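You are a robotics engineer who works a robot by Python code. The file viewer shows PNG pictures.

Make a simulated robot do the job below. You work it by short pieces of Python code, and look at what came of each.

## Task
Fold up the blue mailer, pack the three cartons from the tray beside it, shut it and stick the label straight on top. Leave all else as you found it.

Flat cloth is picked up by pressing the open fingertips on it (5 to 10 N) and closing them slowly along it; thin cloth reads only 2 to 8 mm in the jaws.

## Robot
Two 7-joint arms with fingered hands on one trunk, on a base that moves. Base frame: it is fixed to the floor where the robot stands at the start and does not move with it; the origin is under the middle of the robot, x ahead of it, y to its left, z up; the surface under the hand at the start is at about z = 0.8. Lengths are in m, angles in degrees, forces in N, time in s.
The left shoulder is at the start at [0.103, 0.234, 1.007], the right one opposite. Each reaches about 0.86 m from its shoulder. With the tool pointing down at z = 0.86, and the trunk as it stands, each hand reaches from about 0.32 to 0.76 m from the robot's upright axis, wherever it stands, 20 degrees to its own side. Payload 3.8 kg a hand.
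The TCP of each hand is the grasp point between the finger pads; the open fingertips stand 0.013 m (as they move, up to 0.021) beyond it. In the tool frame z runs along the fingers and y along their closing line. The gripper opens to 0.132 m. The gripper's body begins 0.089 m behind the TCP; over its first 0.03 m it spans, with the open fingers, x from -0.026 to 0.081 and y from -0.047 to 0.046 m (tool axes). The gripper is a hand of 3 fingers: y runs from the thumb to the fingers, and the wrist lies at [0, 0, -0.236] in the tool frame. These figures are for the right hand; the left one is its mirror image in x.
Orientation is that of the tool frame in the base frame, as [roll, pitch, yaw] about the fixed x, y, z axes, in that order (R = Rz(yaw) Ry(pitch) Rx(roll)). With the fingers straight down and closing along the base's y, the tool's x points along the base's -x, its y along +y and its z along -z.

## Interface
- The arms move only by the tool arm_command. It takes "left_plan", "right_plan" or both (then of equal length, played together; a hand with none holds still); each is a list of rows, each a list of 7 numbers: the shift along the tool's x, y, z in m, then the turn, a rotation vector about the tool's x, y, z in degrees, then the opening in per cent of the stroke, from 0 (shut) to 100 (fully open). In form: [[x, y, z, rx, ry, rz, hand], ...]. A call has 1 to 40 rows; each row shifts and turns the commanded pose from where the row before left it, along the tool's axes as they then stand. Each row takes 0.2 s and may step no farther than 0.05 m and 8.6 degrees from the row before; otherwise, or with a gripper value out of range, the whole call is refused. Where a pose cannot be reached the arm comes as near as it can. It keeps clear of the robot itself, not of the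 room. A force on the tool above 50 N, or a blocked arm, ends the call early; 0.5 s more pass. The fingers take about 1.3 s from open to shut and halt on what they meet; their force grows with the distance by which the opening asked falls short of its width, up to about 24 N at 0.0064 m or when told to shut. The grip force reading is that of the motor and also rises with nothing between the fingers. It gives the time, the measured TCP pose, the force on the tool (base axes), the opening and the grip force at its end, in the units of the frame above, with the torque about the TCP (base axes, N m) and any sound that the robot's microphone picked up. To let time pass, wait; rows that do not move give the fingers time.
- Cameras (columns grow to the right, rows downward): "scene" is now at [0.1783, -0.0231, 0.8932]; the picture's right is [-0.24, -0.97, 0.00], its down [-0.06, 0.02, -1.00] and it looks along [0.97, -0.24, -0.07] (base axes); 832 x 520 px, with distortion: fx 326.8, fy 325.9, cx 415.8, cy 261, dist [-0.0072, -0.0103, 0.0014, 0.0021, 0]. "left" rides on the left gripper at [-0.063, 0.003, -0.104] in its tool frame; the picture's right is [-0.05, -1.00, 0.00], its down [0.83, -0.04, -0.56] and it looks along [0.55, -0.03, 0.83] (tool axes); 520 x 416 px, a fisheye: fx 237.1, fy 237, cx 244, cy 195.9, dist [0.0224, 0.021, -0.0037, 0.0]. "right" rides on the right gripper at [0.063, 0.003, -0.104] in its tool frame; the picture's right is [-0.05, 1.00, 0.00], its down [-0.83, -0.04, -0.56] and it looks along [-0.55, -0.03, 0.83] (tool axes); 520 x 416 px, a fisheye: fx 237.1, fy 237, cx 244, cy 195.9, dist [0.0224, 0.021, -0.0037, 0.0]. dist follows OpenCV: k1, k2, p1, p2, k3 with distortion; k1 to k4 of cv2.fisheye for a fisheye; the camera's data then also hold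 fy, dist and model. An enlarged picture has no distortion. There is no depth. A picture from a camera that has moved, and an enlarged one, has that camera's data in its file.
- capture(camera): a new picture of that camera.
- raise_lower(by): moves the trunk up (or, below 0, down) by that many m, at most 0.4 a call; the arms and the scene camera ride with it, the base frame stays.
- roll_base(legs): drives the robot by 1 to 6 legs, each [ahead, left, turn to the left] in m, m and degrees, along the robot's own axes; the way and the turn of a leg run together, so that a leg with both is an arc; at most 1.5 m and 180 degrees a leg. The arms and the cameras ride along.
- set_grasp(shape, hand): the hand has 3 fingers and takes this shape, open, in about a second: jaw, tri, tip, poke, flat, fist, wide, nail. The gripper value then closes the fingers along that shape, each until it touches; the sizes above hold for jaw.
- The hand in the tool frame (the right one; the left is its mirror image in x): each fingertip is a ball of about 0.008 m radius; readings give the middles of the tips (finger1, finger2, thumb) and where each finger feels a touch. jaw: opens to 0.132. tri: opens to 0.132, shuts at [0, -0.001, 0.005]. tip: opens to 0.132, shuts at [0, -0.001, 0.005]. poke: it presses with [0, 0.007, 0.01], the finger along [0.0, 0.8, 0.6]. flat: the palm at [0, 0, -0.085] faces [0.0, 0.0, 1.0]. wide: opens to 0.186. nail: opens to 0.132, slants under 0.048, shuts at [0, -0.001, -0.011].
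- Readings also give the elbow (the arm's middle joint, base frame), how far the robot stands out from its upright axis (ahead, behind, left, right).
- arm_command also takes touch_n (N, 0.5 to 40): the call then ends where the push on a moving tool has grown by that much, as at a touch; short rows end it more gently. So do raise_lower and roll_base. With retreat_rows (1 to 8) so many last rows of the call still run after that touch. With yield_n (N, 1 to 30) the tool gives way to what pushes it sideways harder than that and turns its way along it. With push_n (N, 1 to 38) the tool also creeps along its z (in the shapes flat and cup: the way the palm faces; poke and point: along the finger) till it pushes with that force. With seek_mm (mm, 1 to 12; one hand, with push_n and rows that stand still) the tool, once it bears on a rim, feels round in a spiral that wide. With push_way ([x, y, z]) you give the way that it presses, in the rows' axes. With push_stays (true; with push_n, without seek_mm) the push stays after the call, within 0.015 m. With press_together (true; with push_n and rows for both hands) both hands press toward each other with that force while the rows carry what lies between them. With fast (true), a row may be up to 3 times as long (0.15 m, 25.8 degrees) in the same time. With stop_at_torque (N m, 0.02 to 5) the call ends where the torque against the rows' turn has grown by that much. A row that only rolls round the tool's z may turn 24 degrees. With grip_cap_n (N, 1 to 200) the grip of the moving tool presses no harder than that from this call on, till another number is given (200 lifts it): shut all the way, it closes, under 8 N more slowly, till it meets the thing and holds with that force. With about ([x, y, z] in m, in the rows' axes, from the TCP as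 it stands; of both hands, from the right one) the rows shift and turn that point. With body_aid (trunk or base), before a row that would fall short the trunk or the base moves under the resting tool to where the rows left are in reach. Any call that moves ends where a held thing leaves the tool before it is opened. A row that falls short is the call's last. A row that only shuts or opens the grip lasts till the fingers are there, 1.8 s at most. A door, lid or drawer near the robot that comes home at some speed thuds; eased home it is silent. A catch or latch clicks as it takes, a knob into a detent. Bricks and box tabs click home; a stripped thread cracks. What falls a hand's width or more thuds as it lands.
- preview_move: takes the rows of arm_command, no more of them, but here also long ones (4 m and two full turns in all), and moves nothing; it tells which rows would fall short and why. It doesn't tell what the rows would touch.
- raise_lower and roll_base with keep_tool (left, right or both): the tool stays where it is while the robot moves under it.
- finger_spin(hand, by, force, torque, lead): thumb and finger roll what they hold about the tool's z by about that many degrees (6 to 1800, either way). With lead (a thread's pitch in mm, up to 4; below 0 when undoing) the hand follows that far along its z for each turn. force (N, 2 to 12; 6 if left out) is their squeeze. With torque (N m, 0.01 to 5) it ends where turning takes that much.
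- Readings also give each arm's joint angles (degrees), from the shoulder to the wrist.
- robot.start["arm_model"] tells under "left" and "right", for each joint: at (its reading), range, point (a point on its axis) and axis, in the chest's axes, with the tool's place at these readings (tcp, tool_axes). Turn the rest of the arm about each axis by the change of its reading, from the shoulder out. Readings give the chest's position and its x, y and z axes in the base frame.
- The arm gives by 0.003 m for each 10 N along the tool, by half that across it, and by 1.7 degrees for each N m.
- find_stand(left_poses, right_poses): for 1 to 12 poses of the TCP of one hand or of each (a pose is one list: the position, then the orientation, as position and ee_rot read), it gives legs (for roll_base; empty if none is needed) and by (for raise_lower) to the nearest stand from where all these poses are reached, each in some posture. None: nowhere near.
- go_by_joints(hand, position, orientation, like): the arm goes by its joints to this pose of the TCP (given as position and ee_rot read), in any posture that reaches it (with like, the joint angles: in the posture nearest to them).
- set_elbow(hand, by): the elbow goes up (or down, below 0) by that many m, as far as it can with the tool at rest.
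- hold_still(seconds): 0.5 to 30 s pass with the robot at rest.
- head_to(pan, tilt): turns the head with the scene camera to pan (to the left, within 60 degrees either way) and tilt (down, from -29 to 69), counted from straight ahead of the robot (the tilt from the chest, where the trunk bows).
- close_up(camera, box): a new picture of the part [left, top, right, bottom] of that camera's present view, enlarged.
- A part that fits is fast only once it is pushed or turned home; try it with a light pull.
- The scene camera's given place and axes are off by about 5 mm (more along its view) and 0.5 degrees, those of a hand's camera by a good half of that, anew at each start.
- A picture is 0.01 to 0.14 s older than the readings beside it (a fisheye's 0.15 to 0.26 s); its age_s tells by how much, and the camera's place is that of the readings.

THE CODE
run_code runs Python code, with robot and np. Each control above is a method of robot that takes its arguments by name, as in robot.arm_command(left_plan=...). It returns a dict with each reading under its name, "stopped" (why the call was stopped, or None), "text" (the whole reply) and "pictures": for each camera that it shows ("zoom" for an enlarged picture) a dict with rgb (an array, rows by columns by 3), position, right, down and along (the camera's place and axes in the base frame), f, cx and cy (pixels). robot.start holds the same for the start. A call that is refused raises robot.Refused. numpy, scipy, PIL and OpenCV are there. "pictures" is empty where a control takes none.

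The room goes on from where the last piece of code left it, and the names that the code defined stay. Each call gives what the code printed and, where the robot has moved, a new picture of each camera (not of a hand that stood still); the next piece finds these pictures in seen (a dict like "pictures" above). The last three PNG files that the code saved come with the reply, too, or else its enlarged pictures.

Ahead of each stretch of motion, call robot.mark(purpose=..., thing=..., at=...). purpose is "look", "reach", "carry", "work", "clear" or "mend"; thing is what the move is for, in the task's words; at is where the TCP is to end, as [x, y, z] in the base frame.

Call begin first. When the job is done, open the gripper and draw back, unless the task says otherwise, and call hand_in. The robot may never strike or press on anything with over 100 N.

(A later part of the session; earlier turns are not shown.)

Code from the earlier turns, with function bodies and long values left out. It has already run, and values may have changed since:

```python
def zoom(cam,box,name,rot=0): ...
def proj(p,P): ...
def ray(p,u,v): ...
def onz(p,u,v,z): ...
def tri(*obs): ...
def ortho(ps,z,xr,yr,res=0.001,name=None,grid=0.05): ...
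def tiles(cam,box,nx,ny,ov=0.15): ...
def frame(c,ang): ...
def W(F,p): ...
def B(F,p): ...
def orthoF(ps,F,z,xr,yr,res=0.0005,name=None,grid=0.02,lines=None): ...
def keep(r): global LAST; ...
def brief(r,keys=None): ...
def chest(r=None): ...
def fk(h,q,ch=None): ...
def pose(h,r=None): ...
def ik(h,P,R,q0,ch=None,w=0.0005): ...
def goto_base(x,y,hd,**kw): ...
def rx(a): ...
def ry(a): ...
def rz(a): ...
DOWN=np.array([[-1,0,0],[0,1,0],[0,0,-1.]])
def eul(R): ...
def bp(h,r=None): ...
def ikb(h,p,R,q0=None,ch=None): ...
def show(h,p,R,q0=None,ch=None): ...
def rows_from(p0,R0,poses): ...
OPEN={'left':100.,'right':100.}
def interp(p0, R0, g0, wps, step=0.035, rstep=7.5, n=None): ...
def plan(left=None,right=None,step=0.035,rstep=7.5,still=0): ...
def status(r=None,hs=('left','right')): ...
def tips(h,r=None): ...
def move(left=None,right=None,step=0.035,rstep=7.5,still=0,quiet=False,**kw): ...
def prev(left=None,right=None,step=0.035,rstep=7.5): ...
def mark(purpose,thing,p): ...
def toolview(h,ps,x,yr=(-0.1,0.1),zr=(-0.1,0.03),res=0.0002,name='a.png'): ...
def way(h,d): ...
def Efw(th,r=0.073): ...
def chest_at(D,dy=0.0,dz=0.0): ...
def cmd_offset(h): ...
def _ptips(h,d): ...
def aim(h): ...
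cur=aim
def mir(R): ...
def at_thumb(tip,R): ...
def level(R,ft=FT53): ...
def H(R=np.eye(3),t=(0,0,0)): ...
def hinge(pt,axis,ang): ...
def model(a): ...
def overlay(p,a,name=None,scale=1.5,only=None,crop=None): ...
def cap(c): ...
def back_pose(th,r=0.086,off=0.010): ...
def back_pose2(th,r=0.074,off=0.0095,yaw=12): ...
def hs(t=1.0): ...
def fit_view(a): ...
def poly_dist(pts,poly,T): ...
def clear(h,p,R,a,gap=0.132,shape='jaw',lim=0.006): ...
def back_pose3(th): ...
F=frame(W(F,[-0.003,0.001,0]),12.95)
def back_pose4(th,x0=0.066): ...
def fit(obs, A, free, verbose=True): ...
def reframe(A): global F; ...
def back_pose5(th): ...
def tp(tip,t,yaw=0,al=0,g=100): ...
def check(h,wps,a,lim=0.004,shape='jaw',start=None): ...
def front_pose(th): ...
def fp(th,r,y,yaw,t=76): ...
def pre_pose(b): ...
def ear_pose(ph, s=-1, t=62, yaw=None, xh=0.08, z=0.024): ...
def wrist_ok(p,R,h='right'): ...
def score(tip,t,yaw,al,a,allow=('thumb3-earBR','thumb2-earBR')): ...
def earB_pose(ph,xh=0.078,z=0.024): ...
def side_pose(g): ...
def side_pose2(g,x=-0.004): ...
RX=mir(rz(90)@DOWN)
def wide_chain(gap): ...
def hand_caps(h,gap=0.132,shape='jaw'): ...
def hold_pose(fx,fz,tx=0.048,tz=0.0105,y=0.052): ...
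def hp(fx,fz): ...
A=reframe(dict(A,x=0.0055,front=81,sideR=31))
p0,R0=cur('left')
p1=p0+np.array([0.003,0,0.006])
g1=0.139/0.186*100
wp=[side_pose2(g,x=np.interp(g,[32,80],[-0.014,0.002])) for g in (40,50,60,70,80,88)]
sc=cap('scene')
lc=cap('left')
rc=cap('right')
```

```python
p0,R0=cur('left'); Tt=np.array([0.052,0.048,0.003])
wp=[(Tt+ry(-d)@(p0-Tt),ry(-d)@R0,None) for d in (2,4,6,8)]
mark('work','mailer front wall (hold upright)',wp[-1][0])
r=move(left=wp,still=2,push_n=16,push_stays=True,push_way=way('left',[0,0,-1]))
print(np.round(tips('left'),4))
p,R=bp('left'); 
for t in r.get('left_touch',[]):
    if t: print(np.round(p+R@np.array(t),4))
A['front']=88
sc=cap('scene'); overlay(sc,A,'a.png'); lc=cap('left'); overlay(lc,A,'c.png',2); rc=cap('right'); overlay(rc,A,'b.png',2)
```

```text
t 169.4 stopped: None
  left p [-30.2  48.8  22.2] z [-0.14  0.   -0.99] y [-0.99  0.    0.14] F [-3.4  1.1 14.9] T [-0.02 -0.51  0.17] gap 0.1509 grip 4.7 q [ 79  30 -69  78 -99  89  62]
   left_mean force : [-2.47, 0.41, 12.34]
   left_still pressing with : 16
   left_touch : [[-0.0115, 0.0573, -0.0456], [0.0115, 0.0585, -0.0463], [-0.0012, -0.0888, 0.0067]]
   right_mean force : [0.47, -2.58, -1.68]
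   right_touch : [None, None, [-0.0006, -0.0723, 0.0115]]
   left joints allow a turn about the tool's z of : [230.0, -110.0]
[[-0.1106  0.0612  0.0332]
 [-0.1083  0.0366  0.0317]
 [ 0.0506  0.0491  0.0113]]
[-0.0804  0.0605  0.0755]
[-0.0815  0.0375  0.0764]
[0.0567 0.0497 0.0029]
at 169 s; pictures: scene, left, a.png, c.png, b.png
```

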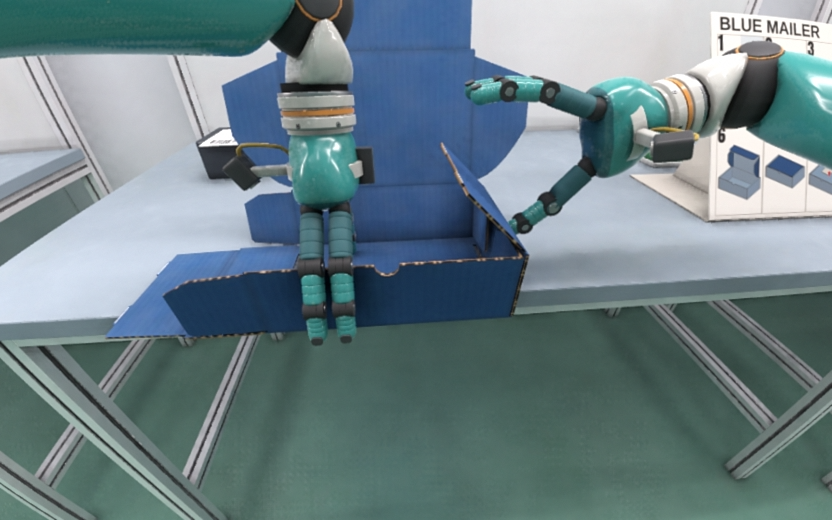

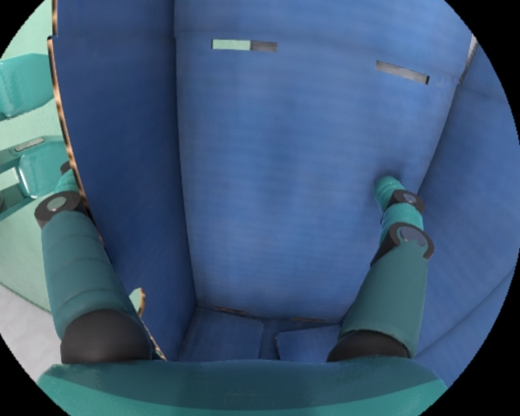

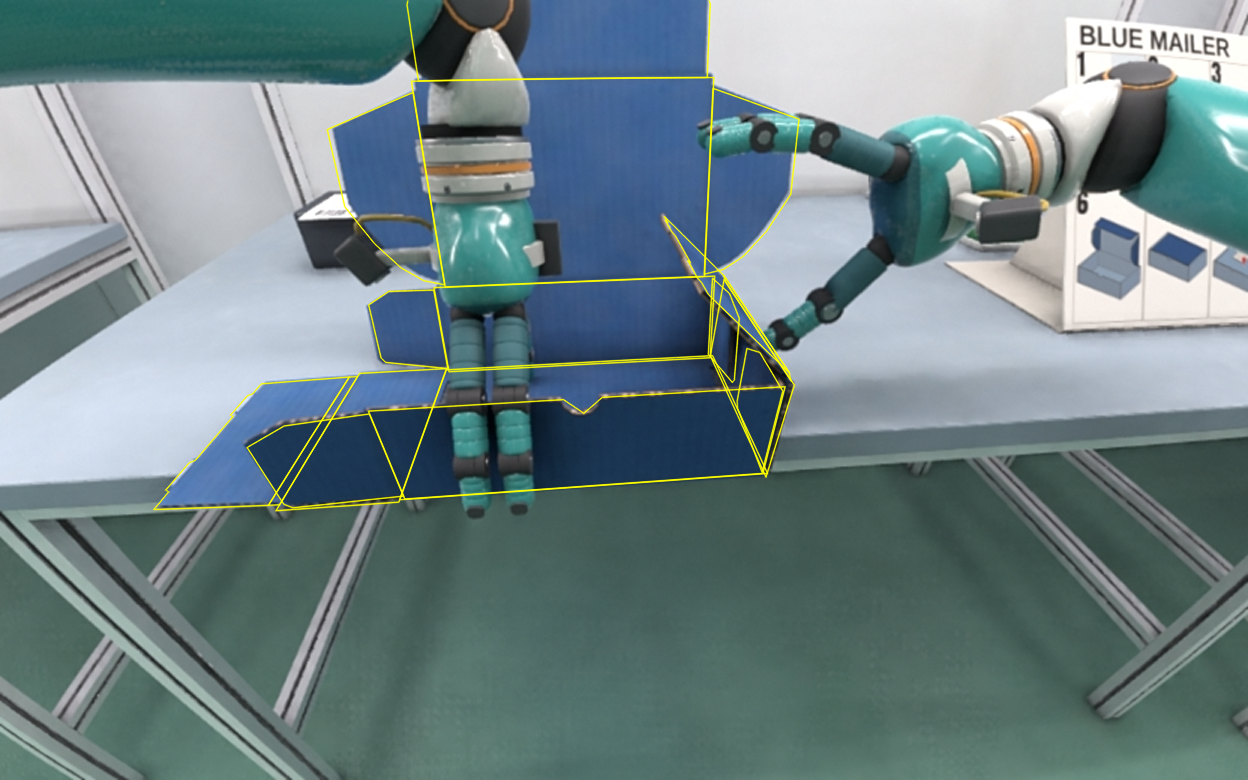

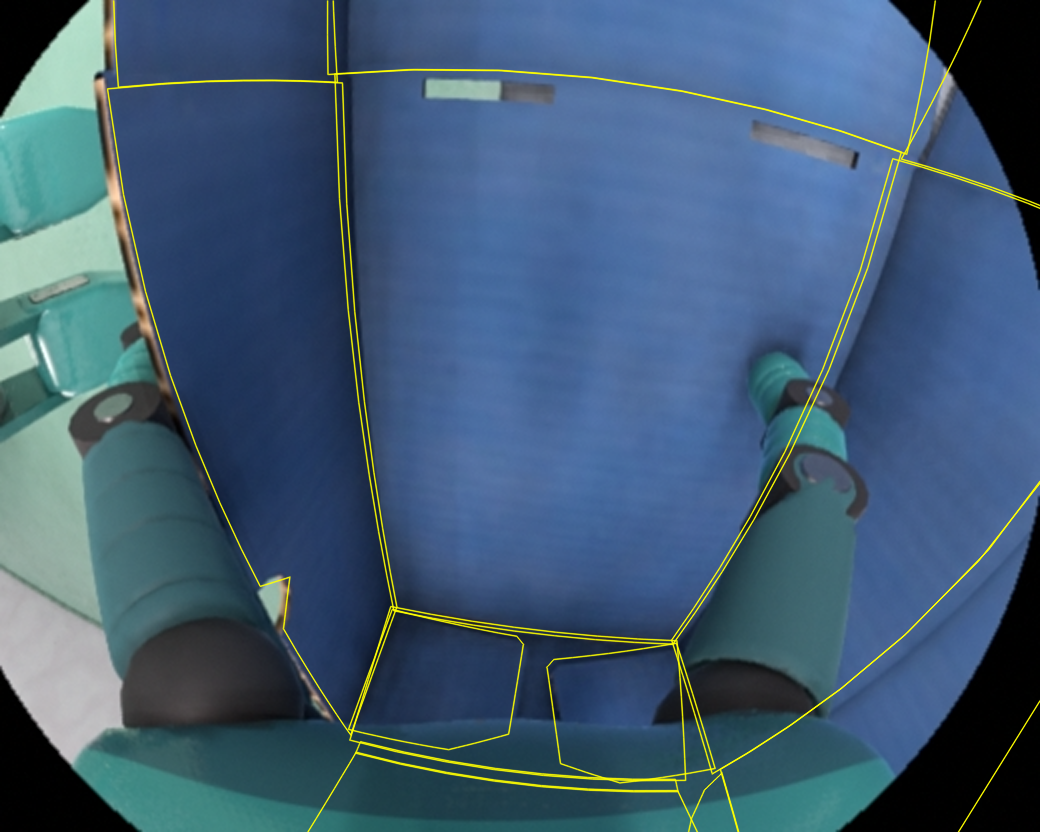

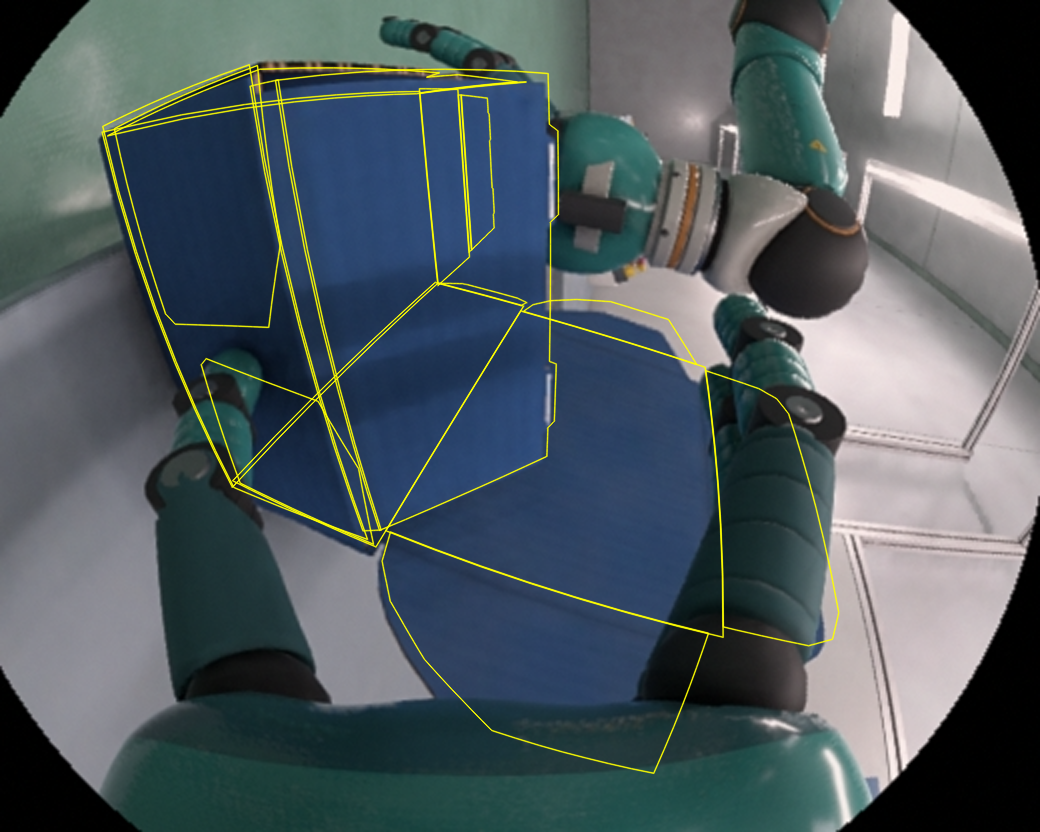

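```python
from scipy.optimize import brentq
def roll_pts(b,d,tz):
    a=np.radians(b); s=np.radians(min(b/2,75))
    H2=np.array([-0.1205,0.077])+0.007*np.array([np.sin(s),np.cos(s)])
    return H2+d*np.array([np.sin(a),np.cos(a)])+0.0095*np.array([-np.cos(a),np.sin(a)]),np.array([-0.1300,tz])
def roll_pose(b,gap,x=0.002):
    tz=np.interp(b,[45,180],[0.052,0.042])
    d=brentq(lambda d:np.linalg.norm(np.subtract(*roll_pts(b,d,tz)))-gap-0.017,0.0365 if b>150 else 0.02,0.08)
    Fp,Tp=roll_pts(b,d,tz); v=Fp-Tp; t=np.degrees(np.arctan2(v[1],v[0])); R=rx(t)@DOWN
    tipT=np.array([0,-(gap/2+0.009),0.004])
    return (np.array([x,Tp[0],Tp[1]])-R@tipT,R,gap/0.132*100),d,t
for b in range(45,181,9):
    tz=np.interp(b,[45,180],[0.052,0.042])
    print(b,[round(np.linalg.norm(np.subtract(*roll_pts(b,d,tz)))-0.017,4) for d in (0.04,0.05,0.06)])
print(np.round(tips('right'),4), np.round(cur('right')[0],4))
z=zoom('left',[160,270,400,380],'a.png'); z=zoom('scene',[420,120,560,330],'b.png')
```

```text
45 [np.float64(0.0575), np.float64(0.0671), np.float64(0.0768)]
54 [np.float64(0.0574), np.float64(0.0668), np.float64(0.0763)]
63 [np.float64(0.0568), np.float64(0.0659), np.float64(0.0752)]
72 [np.float64(0.0558), np.float64(0.0646), np.float64(0.0737)]
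81 [np.float64(0.0542), np.float64(0.0627), np.float64(0.0715)]
90 [np.float64(0.0522), np.float64(0.0604), np.float64(0.0689)]
99 [np.float64(0.0498), np.float64(0.0575), np.float64(0.0657)]
108 [np.float64(0.0469), np.float64(0.0541), np.float64(0.062)]
117 [np.float64(0.0435), np.float64(0.0503), np.float64(0.0578)]
126 [np.float64(0.0397), np.float64(0.046), np.float64(0.0532)]
135 [np.float64(0.0355), np.float64(0.0413), np.float64(0.0481)]
144 [np.float64(0.031), np.float64(0.0362), np.float64(0.0427)]
153 [np.float64(0.026), np.float64(0.0307), np.float64(0.0369)]
162 [np.float64(0.0207), np.float64(0.0248), np.float64(0.0306)]
171 [np.float64(0.015), np.float64(0.0185), np.float64(0.0242)]
180 [np.float64(0.009), np.float64(0.0119), np.float64(0.0177)]
[[-0.0098 -0.0839  0.1939]
 [ 0.0144 -0.0854  0.1937]
 [ 0.0026 -0.1306  0.0532]] [ 0.002  -0.1128  0.1254]
at 169 s; pictures: scene, a.png, b.png
```

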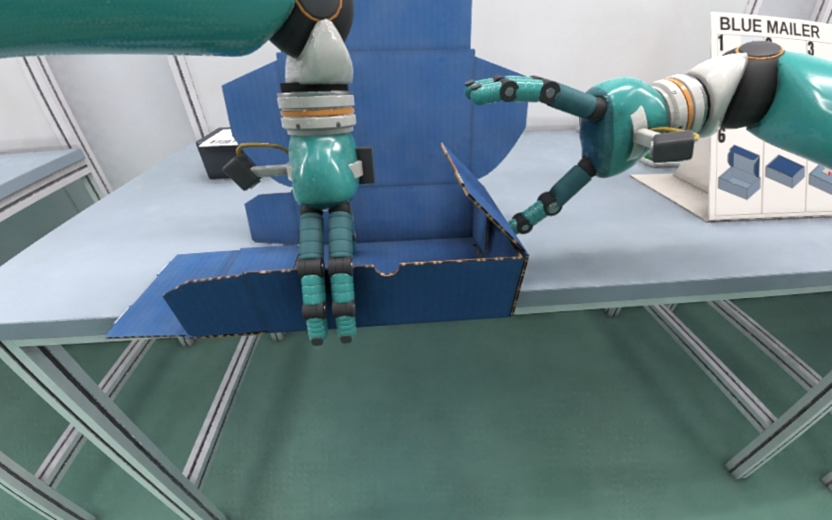

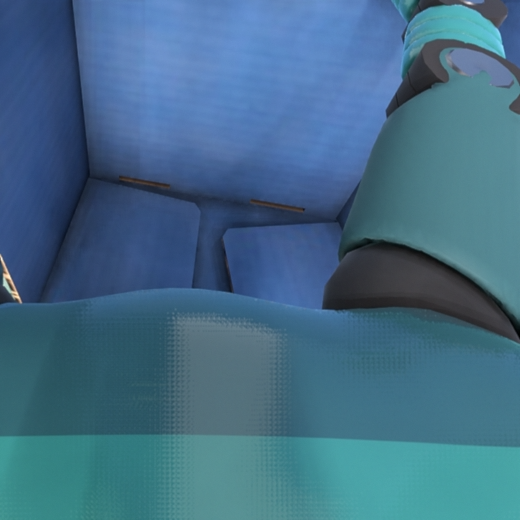

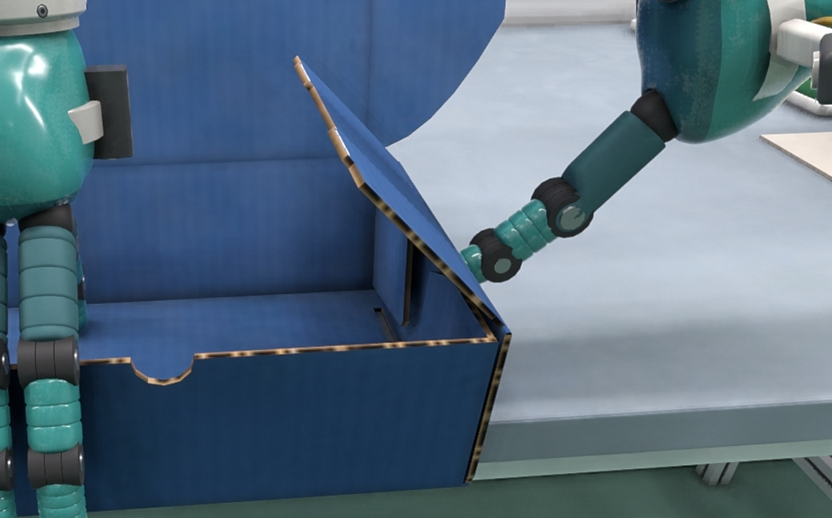

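```python
sched=[(45,0.0745),(57,0.0712),(69,0.0679),(81,0.0645),(93,0.060),(105,0.0555),(117,0.050),(129,0.044),(141,0.0372),(153,0.029),(163,0.022),(171,0.016)]
WP=[]
for b,gp in sched:
    w,d,t=roll_pose(b,gp); WP.append(w)
    print(b,round(d,4),round(t,1),np.round(w[0],4),clear('right',w[0],w[1],dict(A,sideR=90,innerR=b),gp,lim=0.004))
Tt=np.array([0.002,-0.1305,0.052])
def tpj(tip,t,gap): 
    R=rx(t)@DOWN; return (np.array(tip)-R@np.array([0,-(gap/2+0.009),0.004]),R,gap/0.132*100)
pre=[tpj(Tt,t,gp) for t,gp in ((69,0.120),(66,0.108),(63,0.096),(60,0.085))]
for w in pre: print(clear('right',w[0],w[1],A,w[2]*0.00132,lim=0.004))
prev(right=pre+WP)
```

```text
45 0.0577 59.6 [ 0.002  -0.1101  0.0939] {'fing3-innerR': 0, 'thumb3-earFR': 3, 'thumb3-sideR': -1}
57 0.0549 52.5 [ 0.002  -0.106   0.0889] {'fing3-innerR': 0, 'thumb3-earFR': 3, 'thumb3-sideR': -1}
69 0.0531 45.4 [ 0.002  -0.1027  0.0836] {'fing3-innerR': 0, 'thumb3-earFR': 3, 'thumb3-sideR': -1}
81 0.052 38.3 [ 0.002  -0.1001  0.078 ] {'fing3-innerR': 0, 'thumb3-earFR': 3, 'thumb3-sideR': -1}
93 0.0507 31.5 [ 0.002  -0.0988  0.0722] {'fing3-innerR': 0, 'thumb3-earFR': 3, 'thumb3-sideR': -1}
105 0.0503 24.3 [ 0.002  -0.0982  0.0663] {'fing3-innerR': 0, 'thumb3-earFR': 3, 'thumb3-sideR': -1}
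117 0.0496 17.3 [ 0.002  -0.0987  0.0606] {'fing3-innerR': 0, 'thumb3-earFR': 3, 'thumb3-sideR': -1}
129 0.0492 10.0 [ 0.002  -0.1002  0.0551] {'fing3-innerR': 0, 'thumb3-earFR': 3, 'thumb3-sideR': -1}
141 0.0487 2.7 [ 0.002  -0.1026  0.0502] {'fing3-innerR': 0, 'thumb3-earFR': 3, 'thumb3-sideR': -1}
153 0.0467 -3.1 [ 0.002  -0.1063  0.0467] {'fing3-innerR': 0, 'thumb3-earFR': 3, 'thumb3-sideR': 0}
163 0.0455 -7.7 [ 0.002  -0.1096  0.0446] {'fing3-innerR': 0, 'thumb2-sideR': 4, 'thumb3-earFR': 3, 'thumb3-sideR': 0}
171 0.0439 -9.9 [ 0.002  -0.1126  0.0437] {'fing3-innerR': 0, 'thumb2-sideR': 3, 'thumb3-earFR': 3, 'thumb3-sideR': 0}
{'thumb3-earFR': 4, 'thumb3-sideR': -3}
{'thumb3-earFR': 4, 'thumb3-sideR': -3}
{'thumb3-earFR': 4, 'thumb3-sideR': -3}
{'fing3-innerR': 2, 'thumb3-earFR': 4, 'thumb3-sideR': -3}
16 rows; every row is in reach
right fingertips at the last pose, as now bent (base frame): [[0.384, -0.233, 0.825], [0.407, -0.227, 0.825], [0.43, -0.372, 0.852]]
at 169 s; pictures: scene
```

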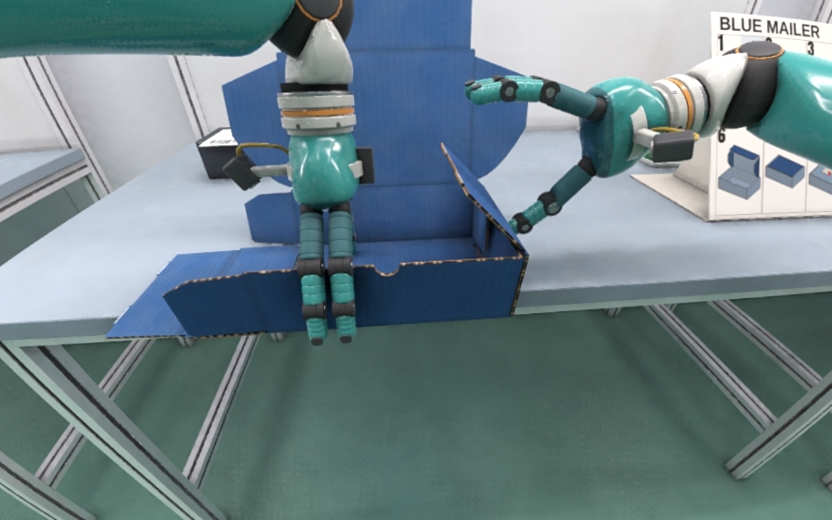

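```python
mark('work','mailer right inner wall (roll over)',WP[7][0])
r=keep(robot.set_grasp(shape='jaw',hand='right')); OPEN['right']=100
pre=[tpj(Tt,t,gp) for t,gp in ((70,0.124),(68.5,0.116),(67,0.108),(65,0.100),(63,0.092),(61.5,0.083))]
r=move(right=pre+WP[:2],still=1,grip_cap_n=15)
print(np.round(tips('right'),4))
tt=tips('right')[2]
if abs(tt[1]+0.130)<0.004:
    r=move(right=WP[2:8],still=2)
    print(np.round(tips('right'),4))
A.update(sideR=90,innerR=129)
sc=cap('scene'); overlay(sc,A,'a.png'); rc=cap('right'); overlay(rc,A,'b.png',2); z=zoom('scene',[420,150,560,330],'c.png')
```

```text
t 172.5 stopped: None
  right p [   1.7 -105.6   88.2] z [ 0.    0.79 -0.61] y [0.   0.61 0.79] F [ 0.3 -3.   0. ] T [-0.06 -0.02 -0.03] gap 0.0691 grip 5.0 q [ 48  46 -31  84 103 -72 -64]
   left_still pressing with : 16
   left_touch : [[-0.0112, 0.0558, -0.047], [0.0118, 0.0564, -0.0467], [-0.0012, -0.0896, 0.0058]]
   right_touch : [[0.0072, 0.0433, 0.015], [-0.0148, 0.0438, 0.0148], [0.0002, -0.0403, 0.01]]
   right joints allow a turn about the tool's z of : [270.0, -100.0]
[[-0.0099 -0.0765  0.1187]
 [ 0.0138 -0.0752  0.1194]
 [ 0.0024 -0.1288  0.0513]]
t 174.5 stopped: None
  right p [  3.9 -97.1  63.9] z [ 0.    0.2  -0.98] y [-0.    0.98  0.2 ] F [ 0.4 -0.4 16.1] T [ 0.53  0.03 -0.02] gap 0.0532 grip 4.7 q [ 69  41 -52  88  76 -87 -36]
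   left_mean force : [-2.52, 0.31, 15.14]
   left_still pressing with : 16
   left_touch : [[-0.0109, 0.0561, -0.0462], [0.0121, 0.0557, -0.0464], [-0.0014, -0.0904, 0.0069]]
   right_mean force : [0.9, -0.85, 14.64]
   right_touch : [[0.0135, 0.034, 0.0121], [-0.0092, 0.0337, 0.0142], [0.0001, -0.0272, 0.005]]
   right joints allow a turn about the tool's z of : [220.0, -130.0]
[[-0.0085 -0.0636  0.0666]
 [ 0.0148 -0.0622  0.066 ]
 [ 0.0043 -0.1308  0.0528]]
at 175 s; pictures: scene, right, a.png, b.png, c.png
```

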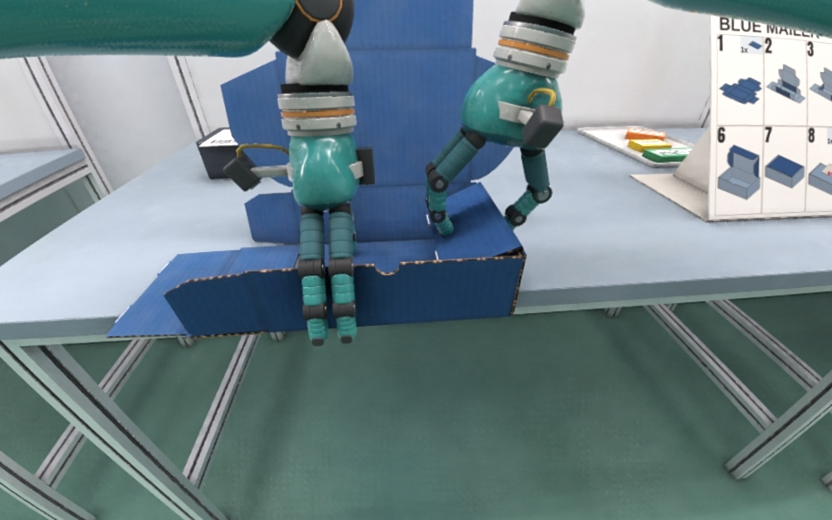

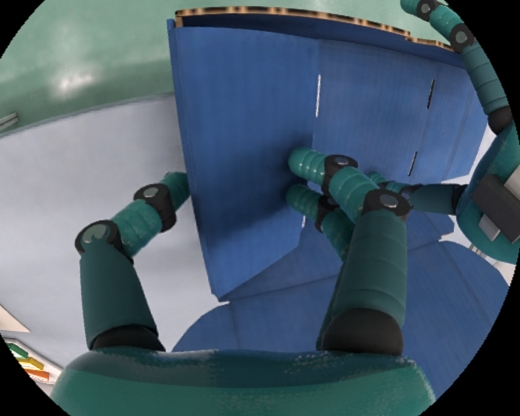

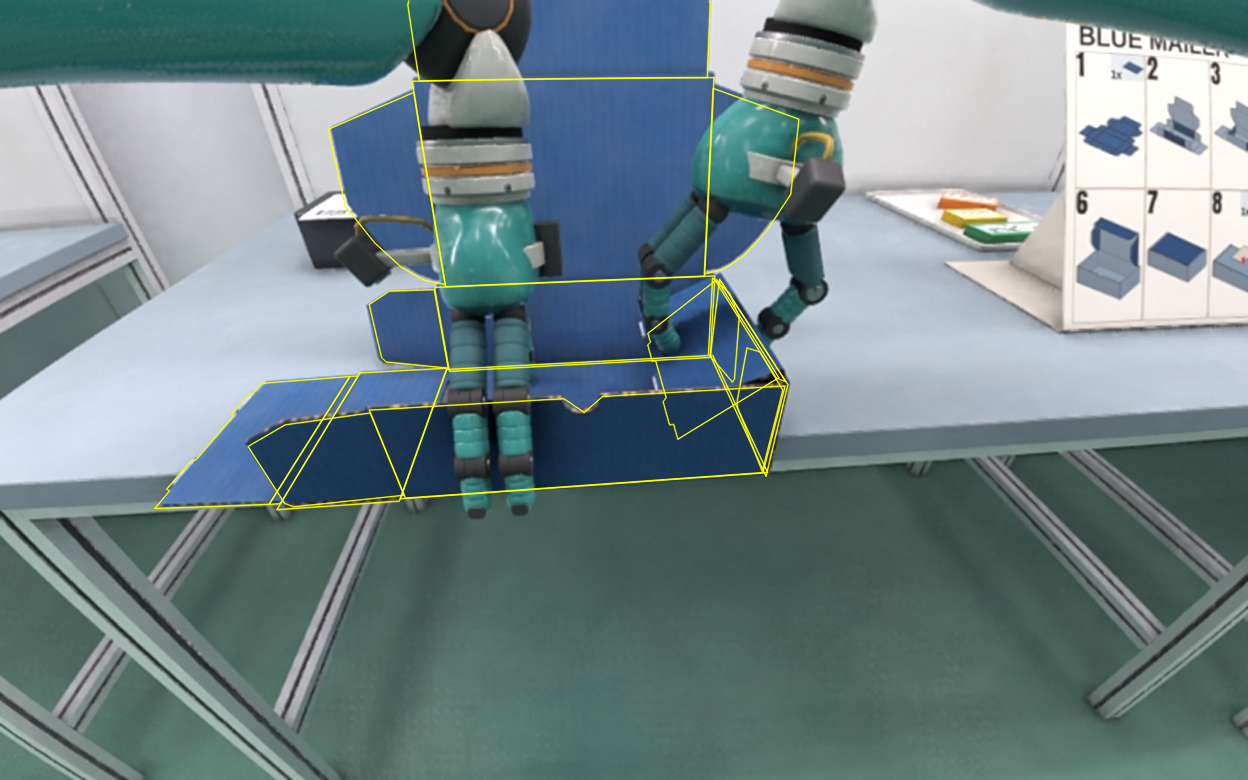

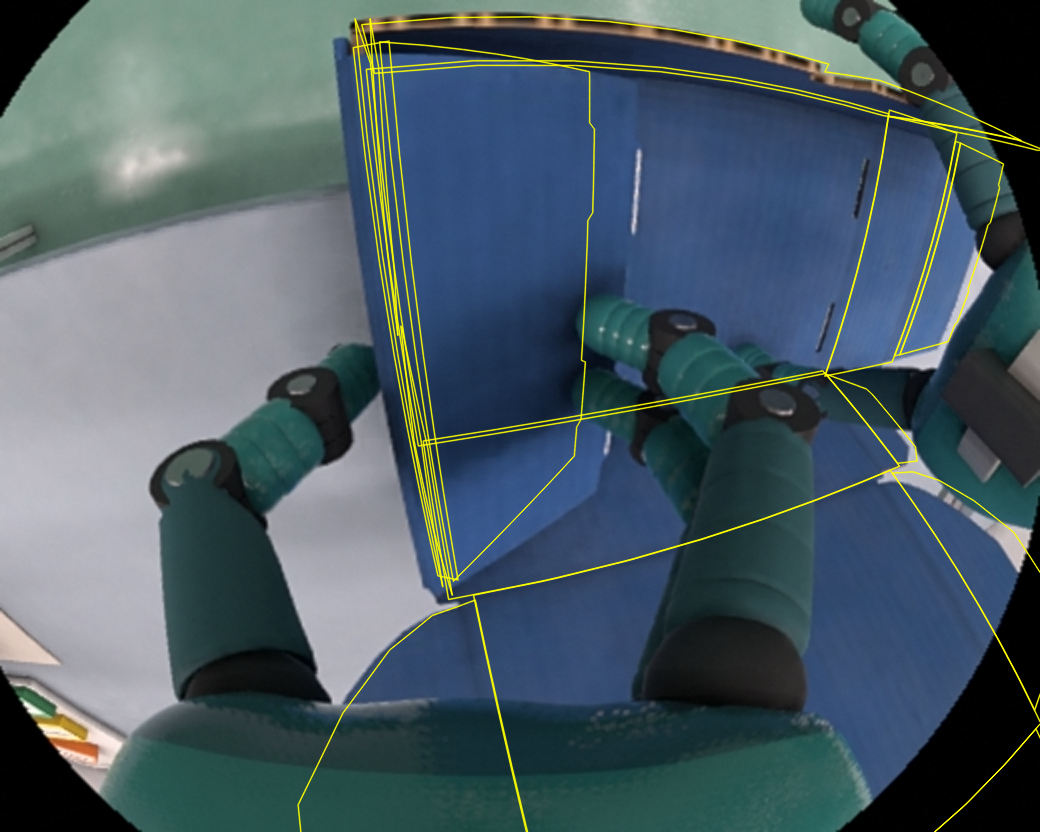

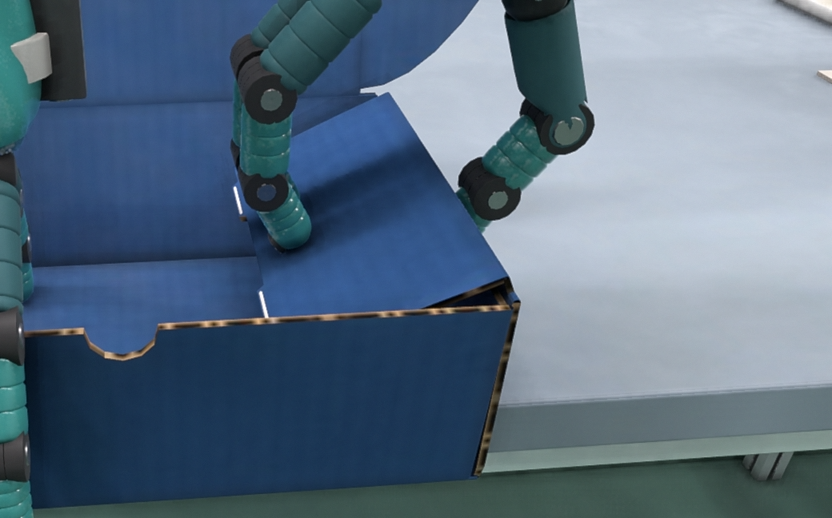

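```python
z=zoom('left',[170,260,380,380],'a.png'); z=zoom('right',[150,0,330,90],'b.png'); z=zoom('right',[180,220,330,340],'c.png')
```

```text
at 175 s; pictures: a.png, b.png, c.png
```

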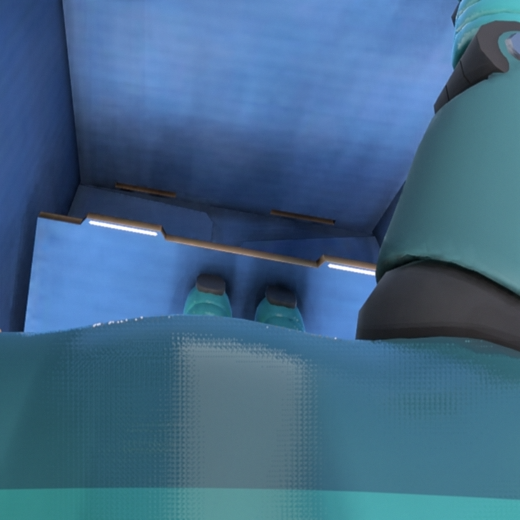

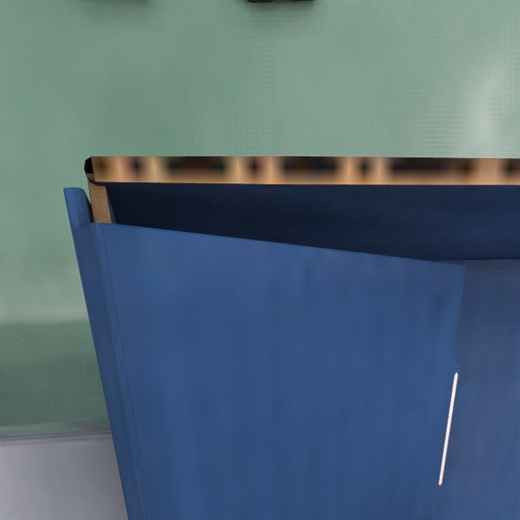

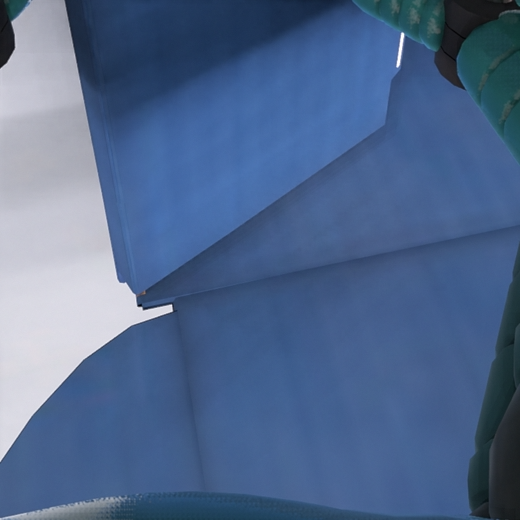

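```python
zl=zoom('left',[170,260,380,380],'a.png'); zs=zoom('scene',[420,150,560,330],'b.png'); z3=zoom('scene',[420,20,600,200],'c.png')
zr=zoom('right',[150,0,330,90],'d.png'); zr2=zoom('right',[180,220,330,340],'e.png')
obs=[(zl,'innerR',1,40,212),(zl,'floor',0,80,185),(zl,'earBR',2,243,245),(zs,'back',1,376,93),(zs,'front',1,509,305),(zr,'innerR',(-0.070,-0.276,0.0),465,265),(zr2,'innerR',(0.070,-0.276,0.0),387,124),(zr,'sideR',(-0.078,-0.196,0.0),64,188),(zr2,'sideR',(0.078,-0.196,0.0),117,281),(zr,'innerR',(-0.073,-0.203,0.0),95,224),(zr2,'innerR',(0.073,-0.203,0.0),140,293),(zr2,'lid',0,174,308)]
A2=fit(obs,dict(A,earBR=100,stripR=50,innerR=115),['x','y','front','back','sideR','innerR','stripR','earBR'])
overlay(zl,A2,'a.png',1.5); overlay(z3,A2,'b.png',1); overlay(zs,A2,'c.png',1)
```

```text
{'x': 0.0029, 'y': -0.0039, 'front': 88.5749, 'back': 75.9842, 'sideR': 92.2103, 'innerR': 113.7605, 'stripR': 8.8477, 'earBR': 98.5099} [ 5  0  2  1  1  0  2  0  3 -2 -1 -1  2  1 -1 -2  6  3  0  1  4  6  3 -1]
at 175 s; pictures: a.png, b.png, c.png
```

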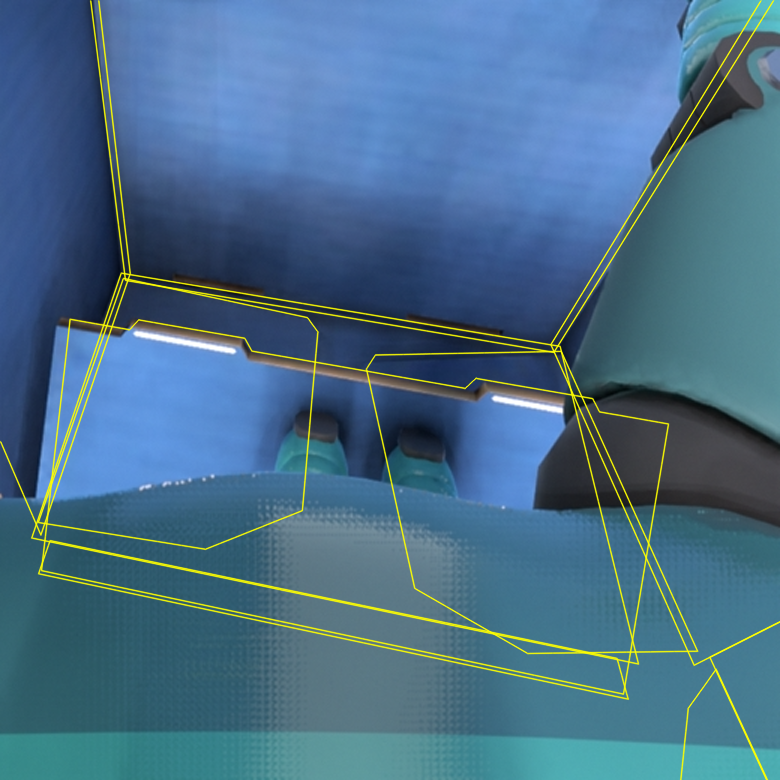

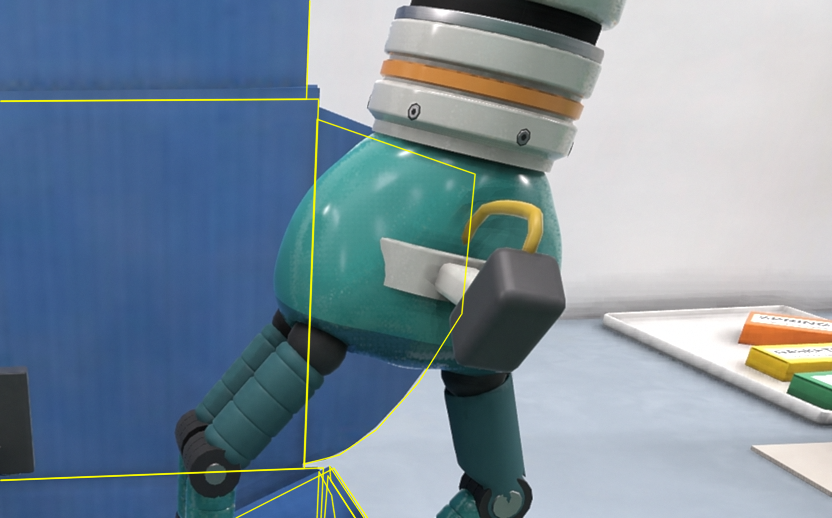

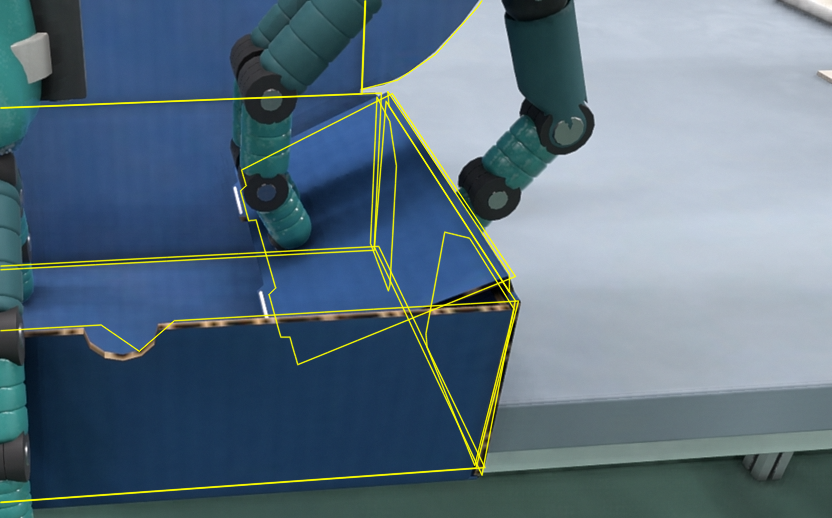

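```python
w1=roll_pose(117,0.052)[0]; w2=roll_pose(108,0.055)[0]; w3=roll_pose(100,0.0585)[0]
mark('mend','mailer right inner wall (free the back ear)',w3[0])
r=move(right=[w1,w2,w3],still=3)
print(np.round(tips('right'),4))
zl=zoom('left',[170,260,380,380],'a.png'); zs=zoom('scene',[420,150,560,330],'b.png'); zr=zoom('right',[120,0,330,330],'c.png')
```

```text
t 176.2 stopped: None
  right p [  2.  -98.8  69.9] z [ 0.    0.45 -0.89] y [-0.    0.89  0.45] F [-0.2 -1.6  0.7] T [-0.02  0.01  0.01] gap 0.0588 grip 5.3 q [ 61  45 -44  89  84 -79 -44]
   left_mean force : [-2.81, 0.57, 14.51]
   left_still pressing with : 16
   left_touch : [[-0.0114, 0.0559, -0.0471], [0.0123, 0.0559, -0.0472], [-0.0013, -0.089, 0.0073]]
   right_mean force : [0.69, -1.68, 1.01]
   right_touch : [[0.0128, 0.0338, 0.0121], [-0.0105, 0.0341, 0.012], [0.001, -0.0317, 0.0068]]
   right joints allow a turn about the tool's z of : [220.0, -120.0]
[[-0.0103 -0.0631  0.0813]
 [ 0.0138 -0.0633  0.0824]
 [ 0.0019 -0.1319  0.0496]]
at 177 s; pictures: scene, right, a.png, b.png, c.png
```

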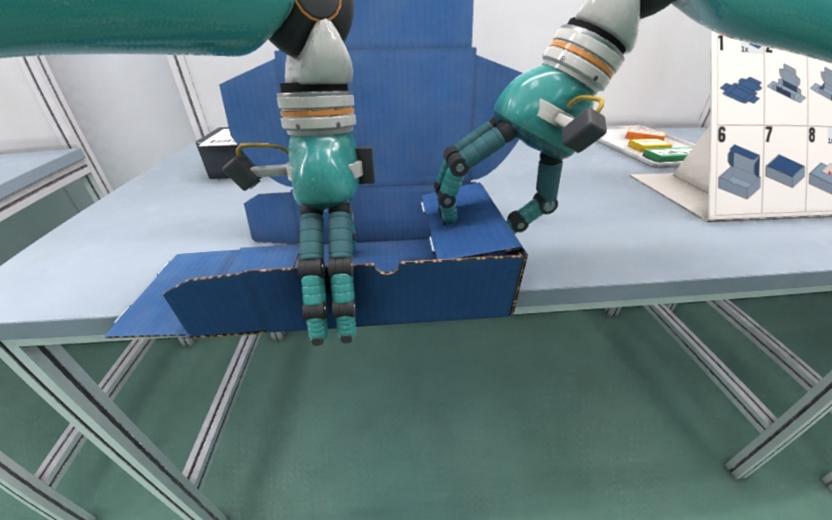

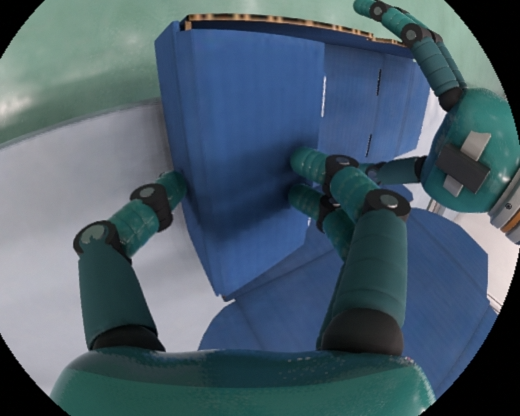

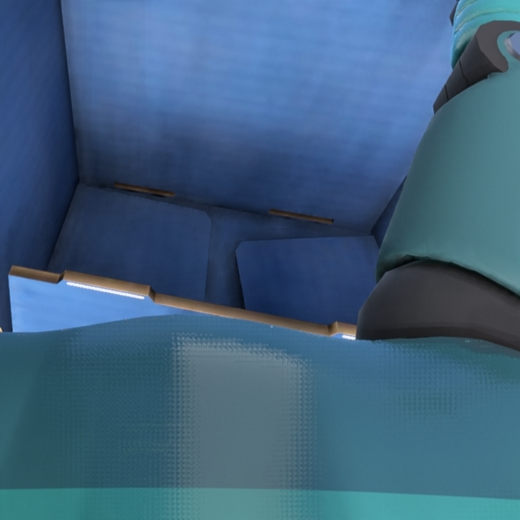

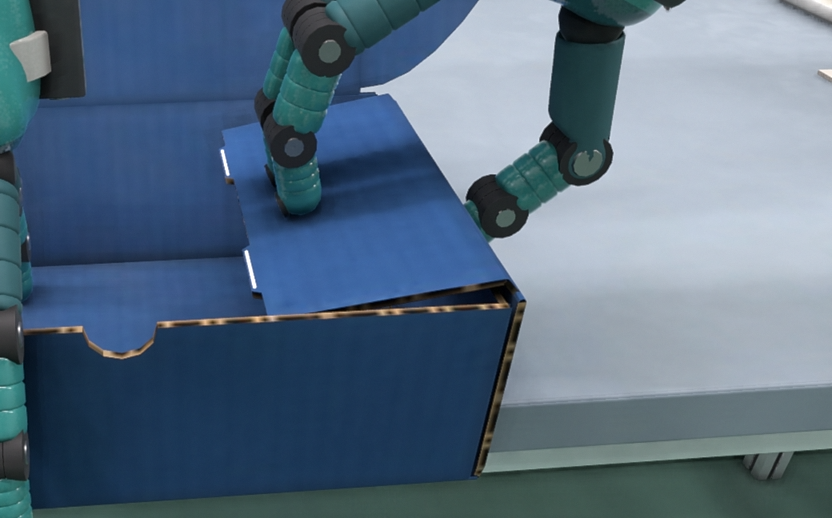

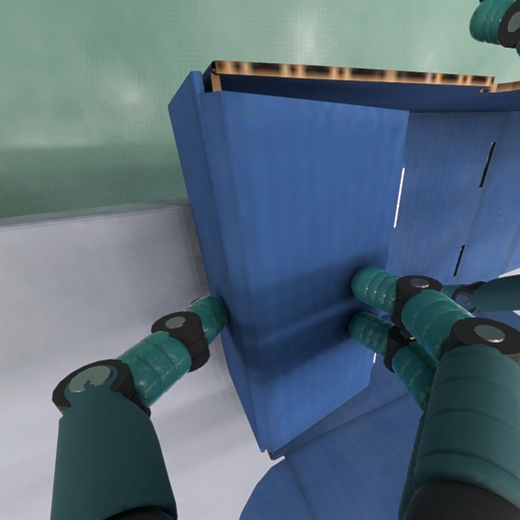

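```python
zl2=zoom('left',[230,290,320,345],'a.png')
def onZ(p,u,v,z): return B(F,onz(p,u,v,0.8+z))
print('slot ends',np.round(onZ(zl,115,184,0.003),4),np.round(onZ(zl,174,193,0.003),4),np.round(onZ(zl,269,210,0.003),4),np.round(onZ(zl,333,220,0.003),4))
for z in (0.005,0.008): print('front ear corner',np.round(onZ(zl,205,208,z),4))
for z in (0.012,0.015,0.018): print('back ear corner',np.round(onZ(zl,244,241,z),4))
print('back ear root',np.round(onZ(zl,373,236,0.005),4))
```

```text
slot ends [-0.0543 -0.1167  0.003 ] [-0.0225 -0.116   0.003 ] [ 0.0274 -0.1173  0.003 ] [ 0.0597 -0.1167  0.003 ]
front ear corner [-0.0054 -0.1219  0.005 ]
front ear corner [-0.0057 -0.1161  0.008 ]
back ear corner [ 0.0169 -0.1346  0.012 ]
back ear corner [ 0.016  -0.1281  0.015 ]
back ear corner [ 0.0151 -0.1216  0.018 ]
back ear root [ 0.0806 -0.1219  0.005 ]
at 177 s; pictures: a.png
```

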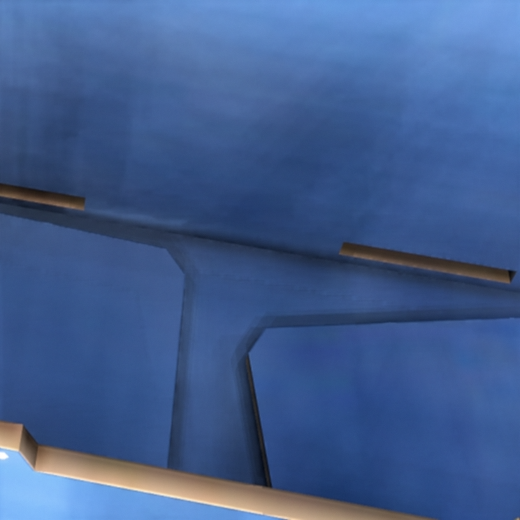

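```python
A.update(x=0.002,sideR=88,innerR=106,stripR=30,back=79,earFL=-2)
A=reframe(A)
def wpose(thumb,psi,tilt,gap,yaw=0):
    R=rz(yaw)@rx(-psi)@ry(tilt)@RX; ch=wide_chain(gap)[-1]
    return (np.array(thumb,float)-R@np.array([0,-ch[0],ch[1]]),R,gap/0.186*100)
def wfing(w):
    ch=wide_chain(w[2]*0.00186)[-1]; return [np.round(w[0]+w[1]@np.array([x,ch[0],ch[1]]),3) for x in (-0.012,0.012)]
def check2(h,wps,a,lim=0.004,start=None,k=0.00186,g0=None):
    p,R=start or cur(h)
    for i,w in enumerate(interp(p,R,OPEN[h] if g0 is None else g0,wps,0.012,4)):
        c=clear(h,w[0],w[1],a,w[2]*k,'jaw',lim)
        if c: print('  ',i,np.round(w[0],3),c)
Af=dict(A,front=77)
WL=[wpose([0.050,0.055,0.05],3,12,0.170),wpose([0.052,0.10,0.088],20,16,0.184),wpose([0.065,0.165,0.094],40,16,0.186),wpose([0.100,0.177,0.092],46,16,0.186),wpose([0.122,0.168,0.082],48,16,0.186),wpose([0.118,0.140,0.058],48,16,0.186)]
for w in WL: print(np.round(w[0],3),wfing(w))
check2('left',WL,Af)
prev(left=WL)
w2=[wpose([0.094,0.128,0.055],48,14,0.186),wpose([0.092,0.122,0.052],48,0,0.186),wpose([0.0865,0.120,0.052],48,0,0.156)]
for w,a in zip(w2,[dict(Af,back=86,earBL=15),dict(Af,back=86,earBL=25),dict(A,front=90,back=90,earBL=30,earFL=30)]): print(np.round(w[0],3),wfing(w),clear('left',w[0],w[1],a,w[2]*0.00186))
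prev(left=WL+w2)
```

```text
centre in bench frame [0.0363 0.0151 0.    ] turned 0.6
[-0.043  0.056  0.062] [array([-0.133,  0.069,  0.088]), array([-0.133,  0.045,  0.089])]
[-0.048  0.105  0.102] [array([-0.141,  0.13 ,  0.136]), array([-0.141,  0.108,  0.144])]
[-0.037  0.174  0.105] [array([-0.13 ,  0.21 ,  0.129]), array([-0.13 ,  0.192,  0.145])]
[-0.002  0.187  0.102] [array([-0.095,  0.226,  0.122]), array([-0.095,  0.209,  0.14 ])]
[0.02  0.179 0.091] [array([-0.073,  0.218,  0.111]), array([-0.073,  0.202,  0.128])]
[0.016 0.151 0.067] [array([-0.077,  0.19 ,  0.087]), array([-0.077,  0.174,  0.104])]
   0 [-0.035  0.051  0.024] {'fing1-front': -8, 'fing2-front': -8, 'thumb3-floor': -2, 'thumb3-table': 1}
   1 [-0.037  0.052  0.033] {'fing2-front': 0, 'fing1-front': 4}
   26 [0.017 0.158 0.073] {'thumb3-earBL': 2}
   27 [0.016 0.151 0.067] {'thumb2-earBL': -1, 'thumb3-earBL': 0}
13 rows; every row is in reach
left fingertips at the last pose, as now bent (base frame): [[0.286, -0.035, 0.873], [0.291, -0.052, 0.89], [0.448, -0.037, 0.853]]
[-0.008  0.136  0.062] [array([-0.103,  0.173,  0.079]), array([-0.103,  0.156,  0.097])] {'thumb1-earBL': 3, 'thumb2-earBL': 0, 'thumb3-earBL': 4}
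[-0.01   0.111  0.042] [array([-0.111,  0.13 ,  0.043]), array([-0.111,  0.114,  0.061])] {'fing2-front': 3, 'fing2-earFL': -8, 'fing3-front': 3, 'fing3-earFL': -1, 'fing1-earFL': -2, 'thumb1-earBL': -6, 'thumb2-earBL': -8, 'thumb3-back': 3, 'thumb3-earBL': -1}
[0.    0.118 0.05 ] [array([-0.086,  0.128,  0.043]), array([-0.086,  0.112,  0.061])] {'fing2-front': 0, 'fing2-earFL': -3, 'fing3-front': -3, 'fing3-earFL': -3, 'fing1-earFL': 0, 'thumb1-earBL': 1, 'thumb2-earBL': -1, 'thumb3-back': 1, 'thumb3-earBL': 1}
17 rows; every row is in reach
left fingertips at the last pose, as now bent (base frame): [[0.278, -0.087, 0.841], [0.284, -0.103, 0.858], [0.438, -0.056, 0.851]]
at 177 s; pictures: scene
```

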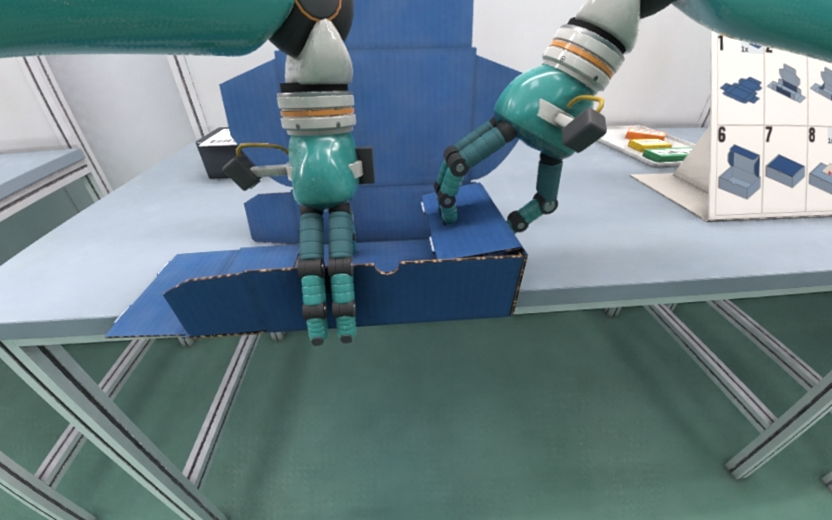

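```python
ws=[roll_pose(b,gp,x=0.0)[0] for b,gp in ((108,0.055),(116,0.0515),(122,0.0482))]
mark('mend','mailer right inner wall (hold the box)',ws[-1][0])
r=move(right=ws,still=2,touch_n=7)
print(np.round(tips('right'),4))
fz=(F['R'].T@np.array(r['right_contact_force']))[2]
print('fz',fz)
```

```text
t 178.2 stopped: stopped in row 5 (right hand): the force on the tool changed by as much as was asked; the commanded pose now lies on the row's line, as far along as the tool got
  right p [  1.6 -97.2  63.7] z [ 0.01  0.25 -0.97] y [-0.    0.97  0.25] F [-0.  -1.4  3.3] T [ 0.14  0.03 -0.01] gap 0.0497 grip 4.9 q [ 67  42 -50  89  77 -85 -37]
   left_mean force : [-2.53, 1.4, 15.28]
   left_still pressing with : 16
   left_touch : [[-0.0112, 0.0553, -0.0484], [0.0118, 0.0548, -0.0486], [-0.0007, -0.0889, 0.0064]]
   right_mean force : [0.41, -3.08, 7.6]
   right_touch : [[0.0139, 0.0298, 0.0128], [-0.0095, 0.0289, 0.0117], [-0.0001, -0.0276, 0.0059]]
   right joints allow a turn about the tool's z of : [220.0, -130.0]
   stopped in row 5 (right hand) : the force on the tool changed by as much as was asked; the commanded pose now lies on the row's line, as far along as the tool got
[[-0.0095 -0.0657  0.0666]
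 [ 0.0132 -0.0667  0.067 ]
 [ 0.0012 -0.1305  0.0512]]
fz 3.3
at 178 s; pictures: scene, right
```

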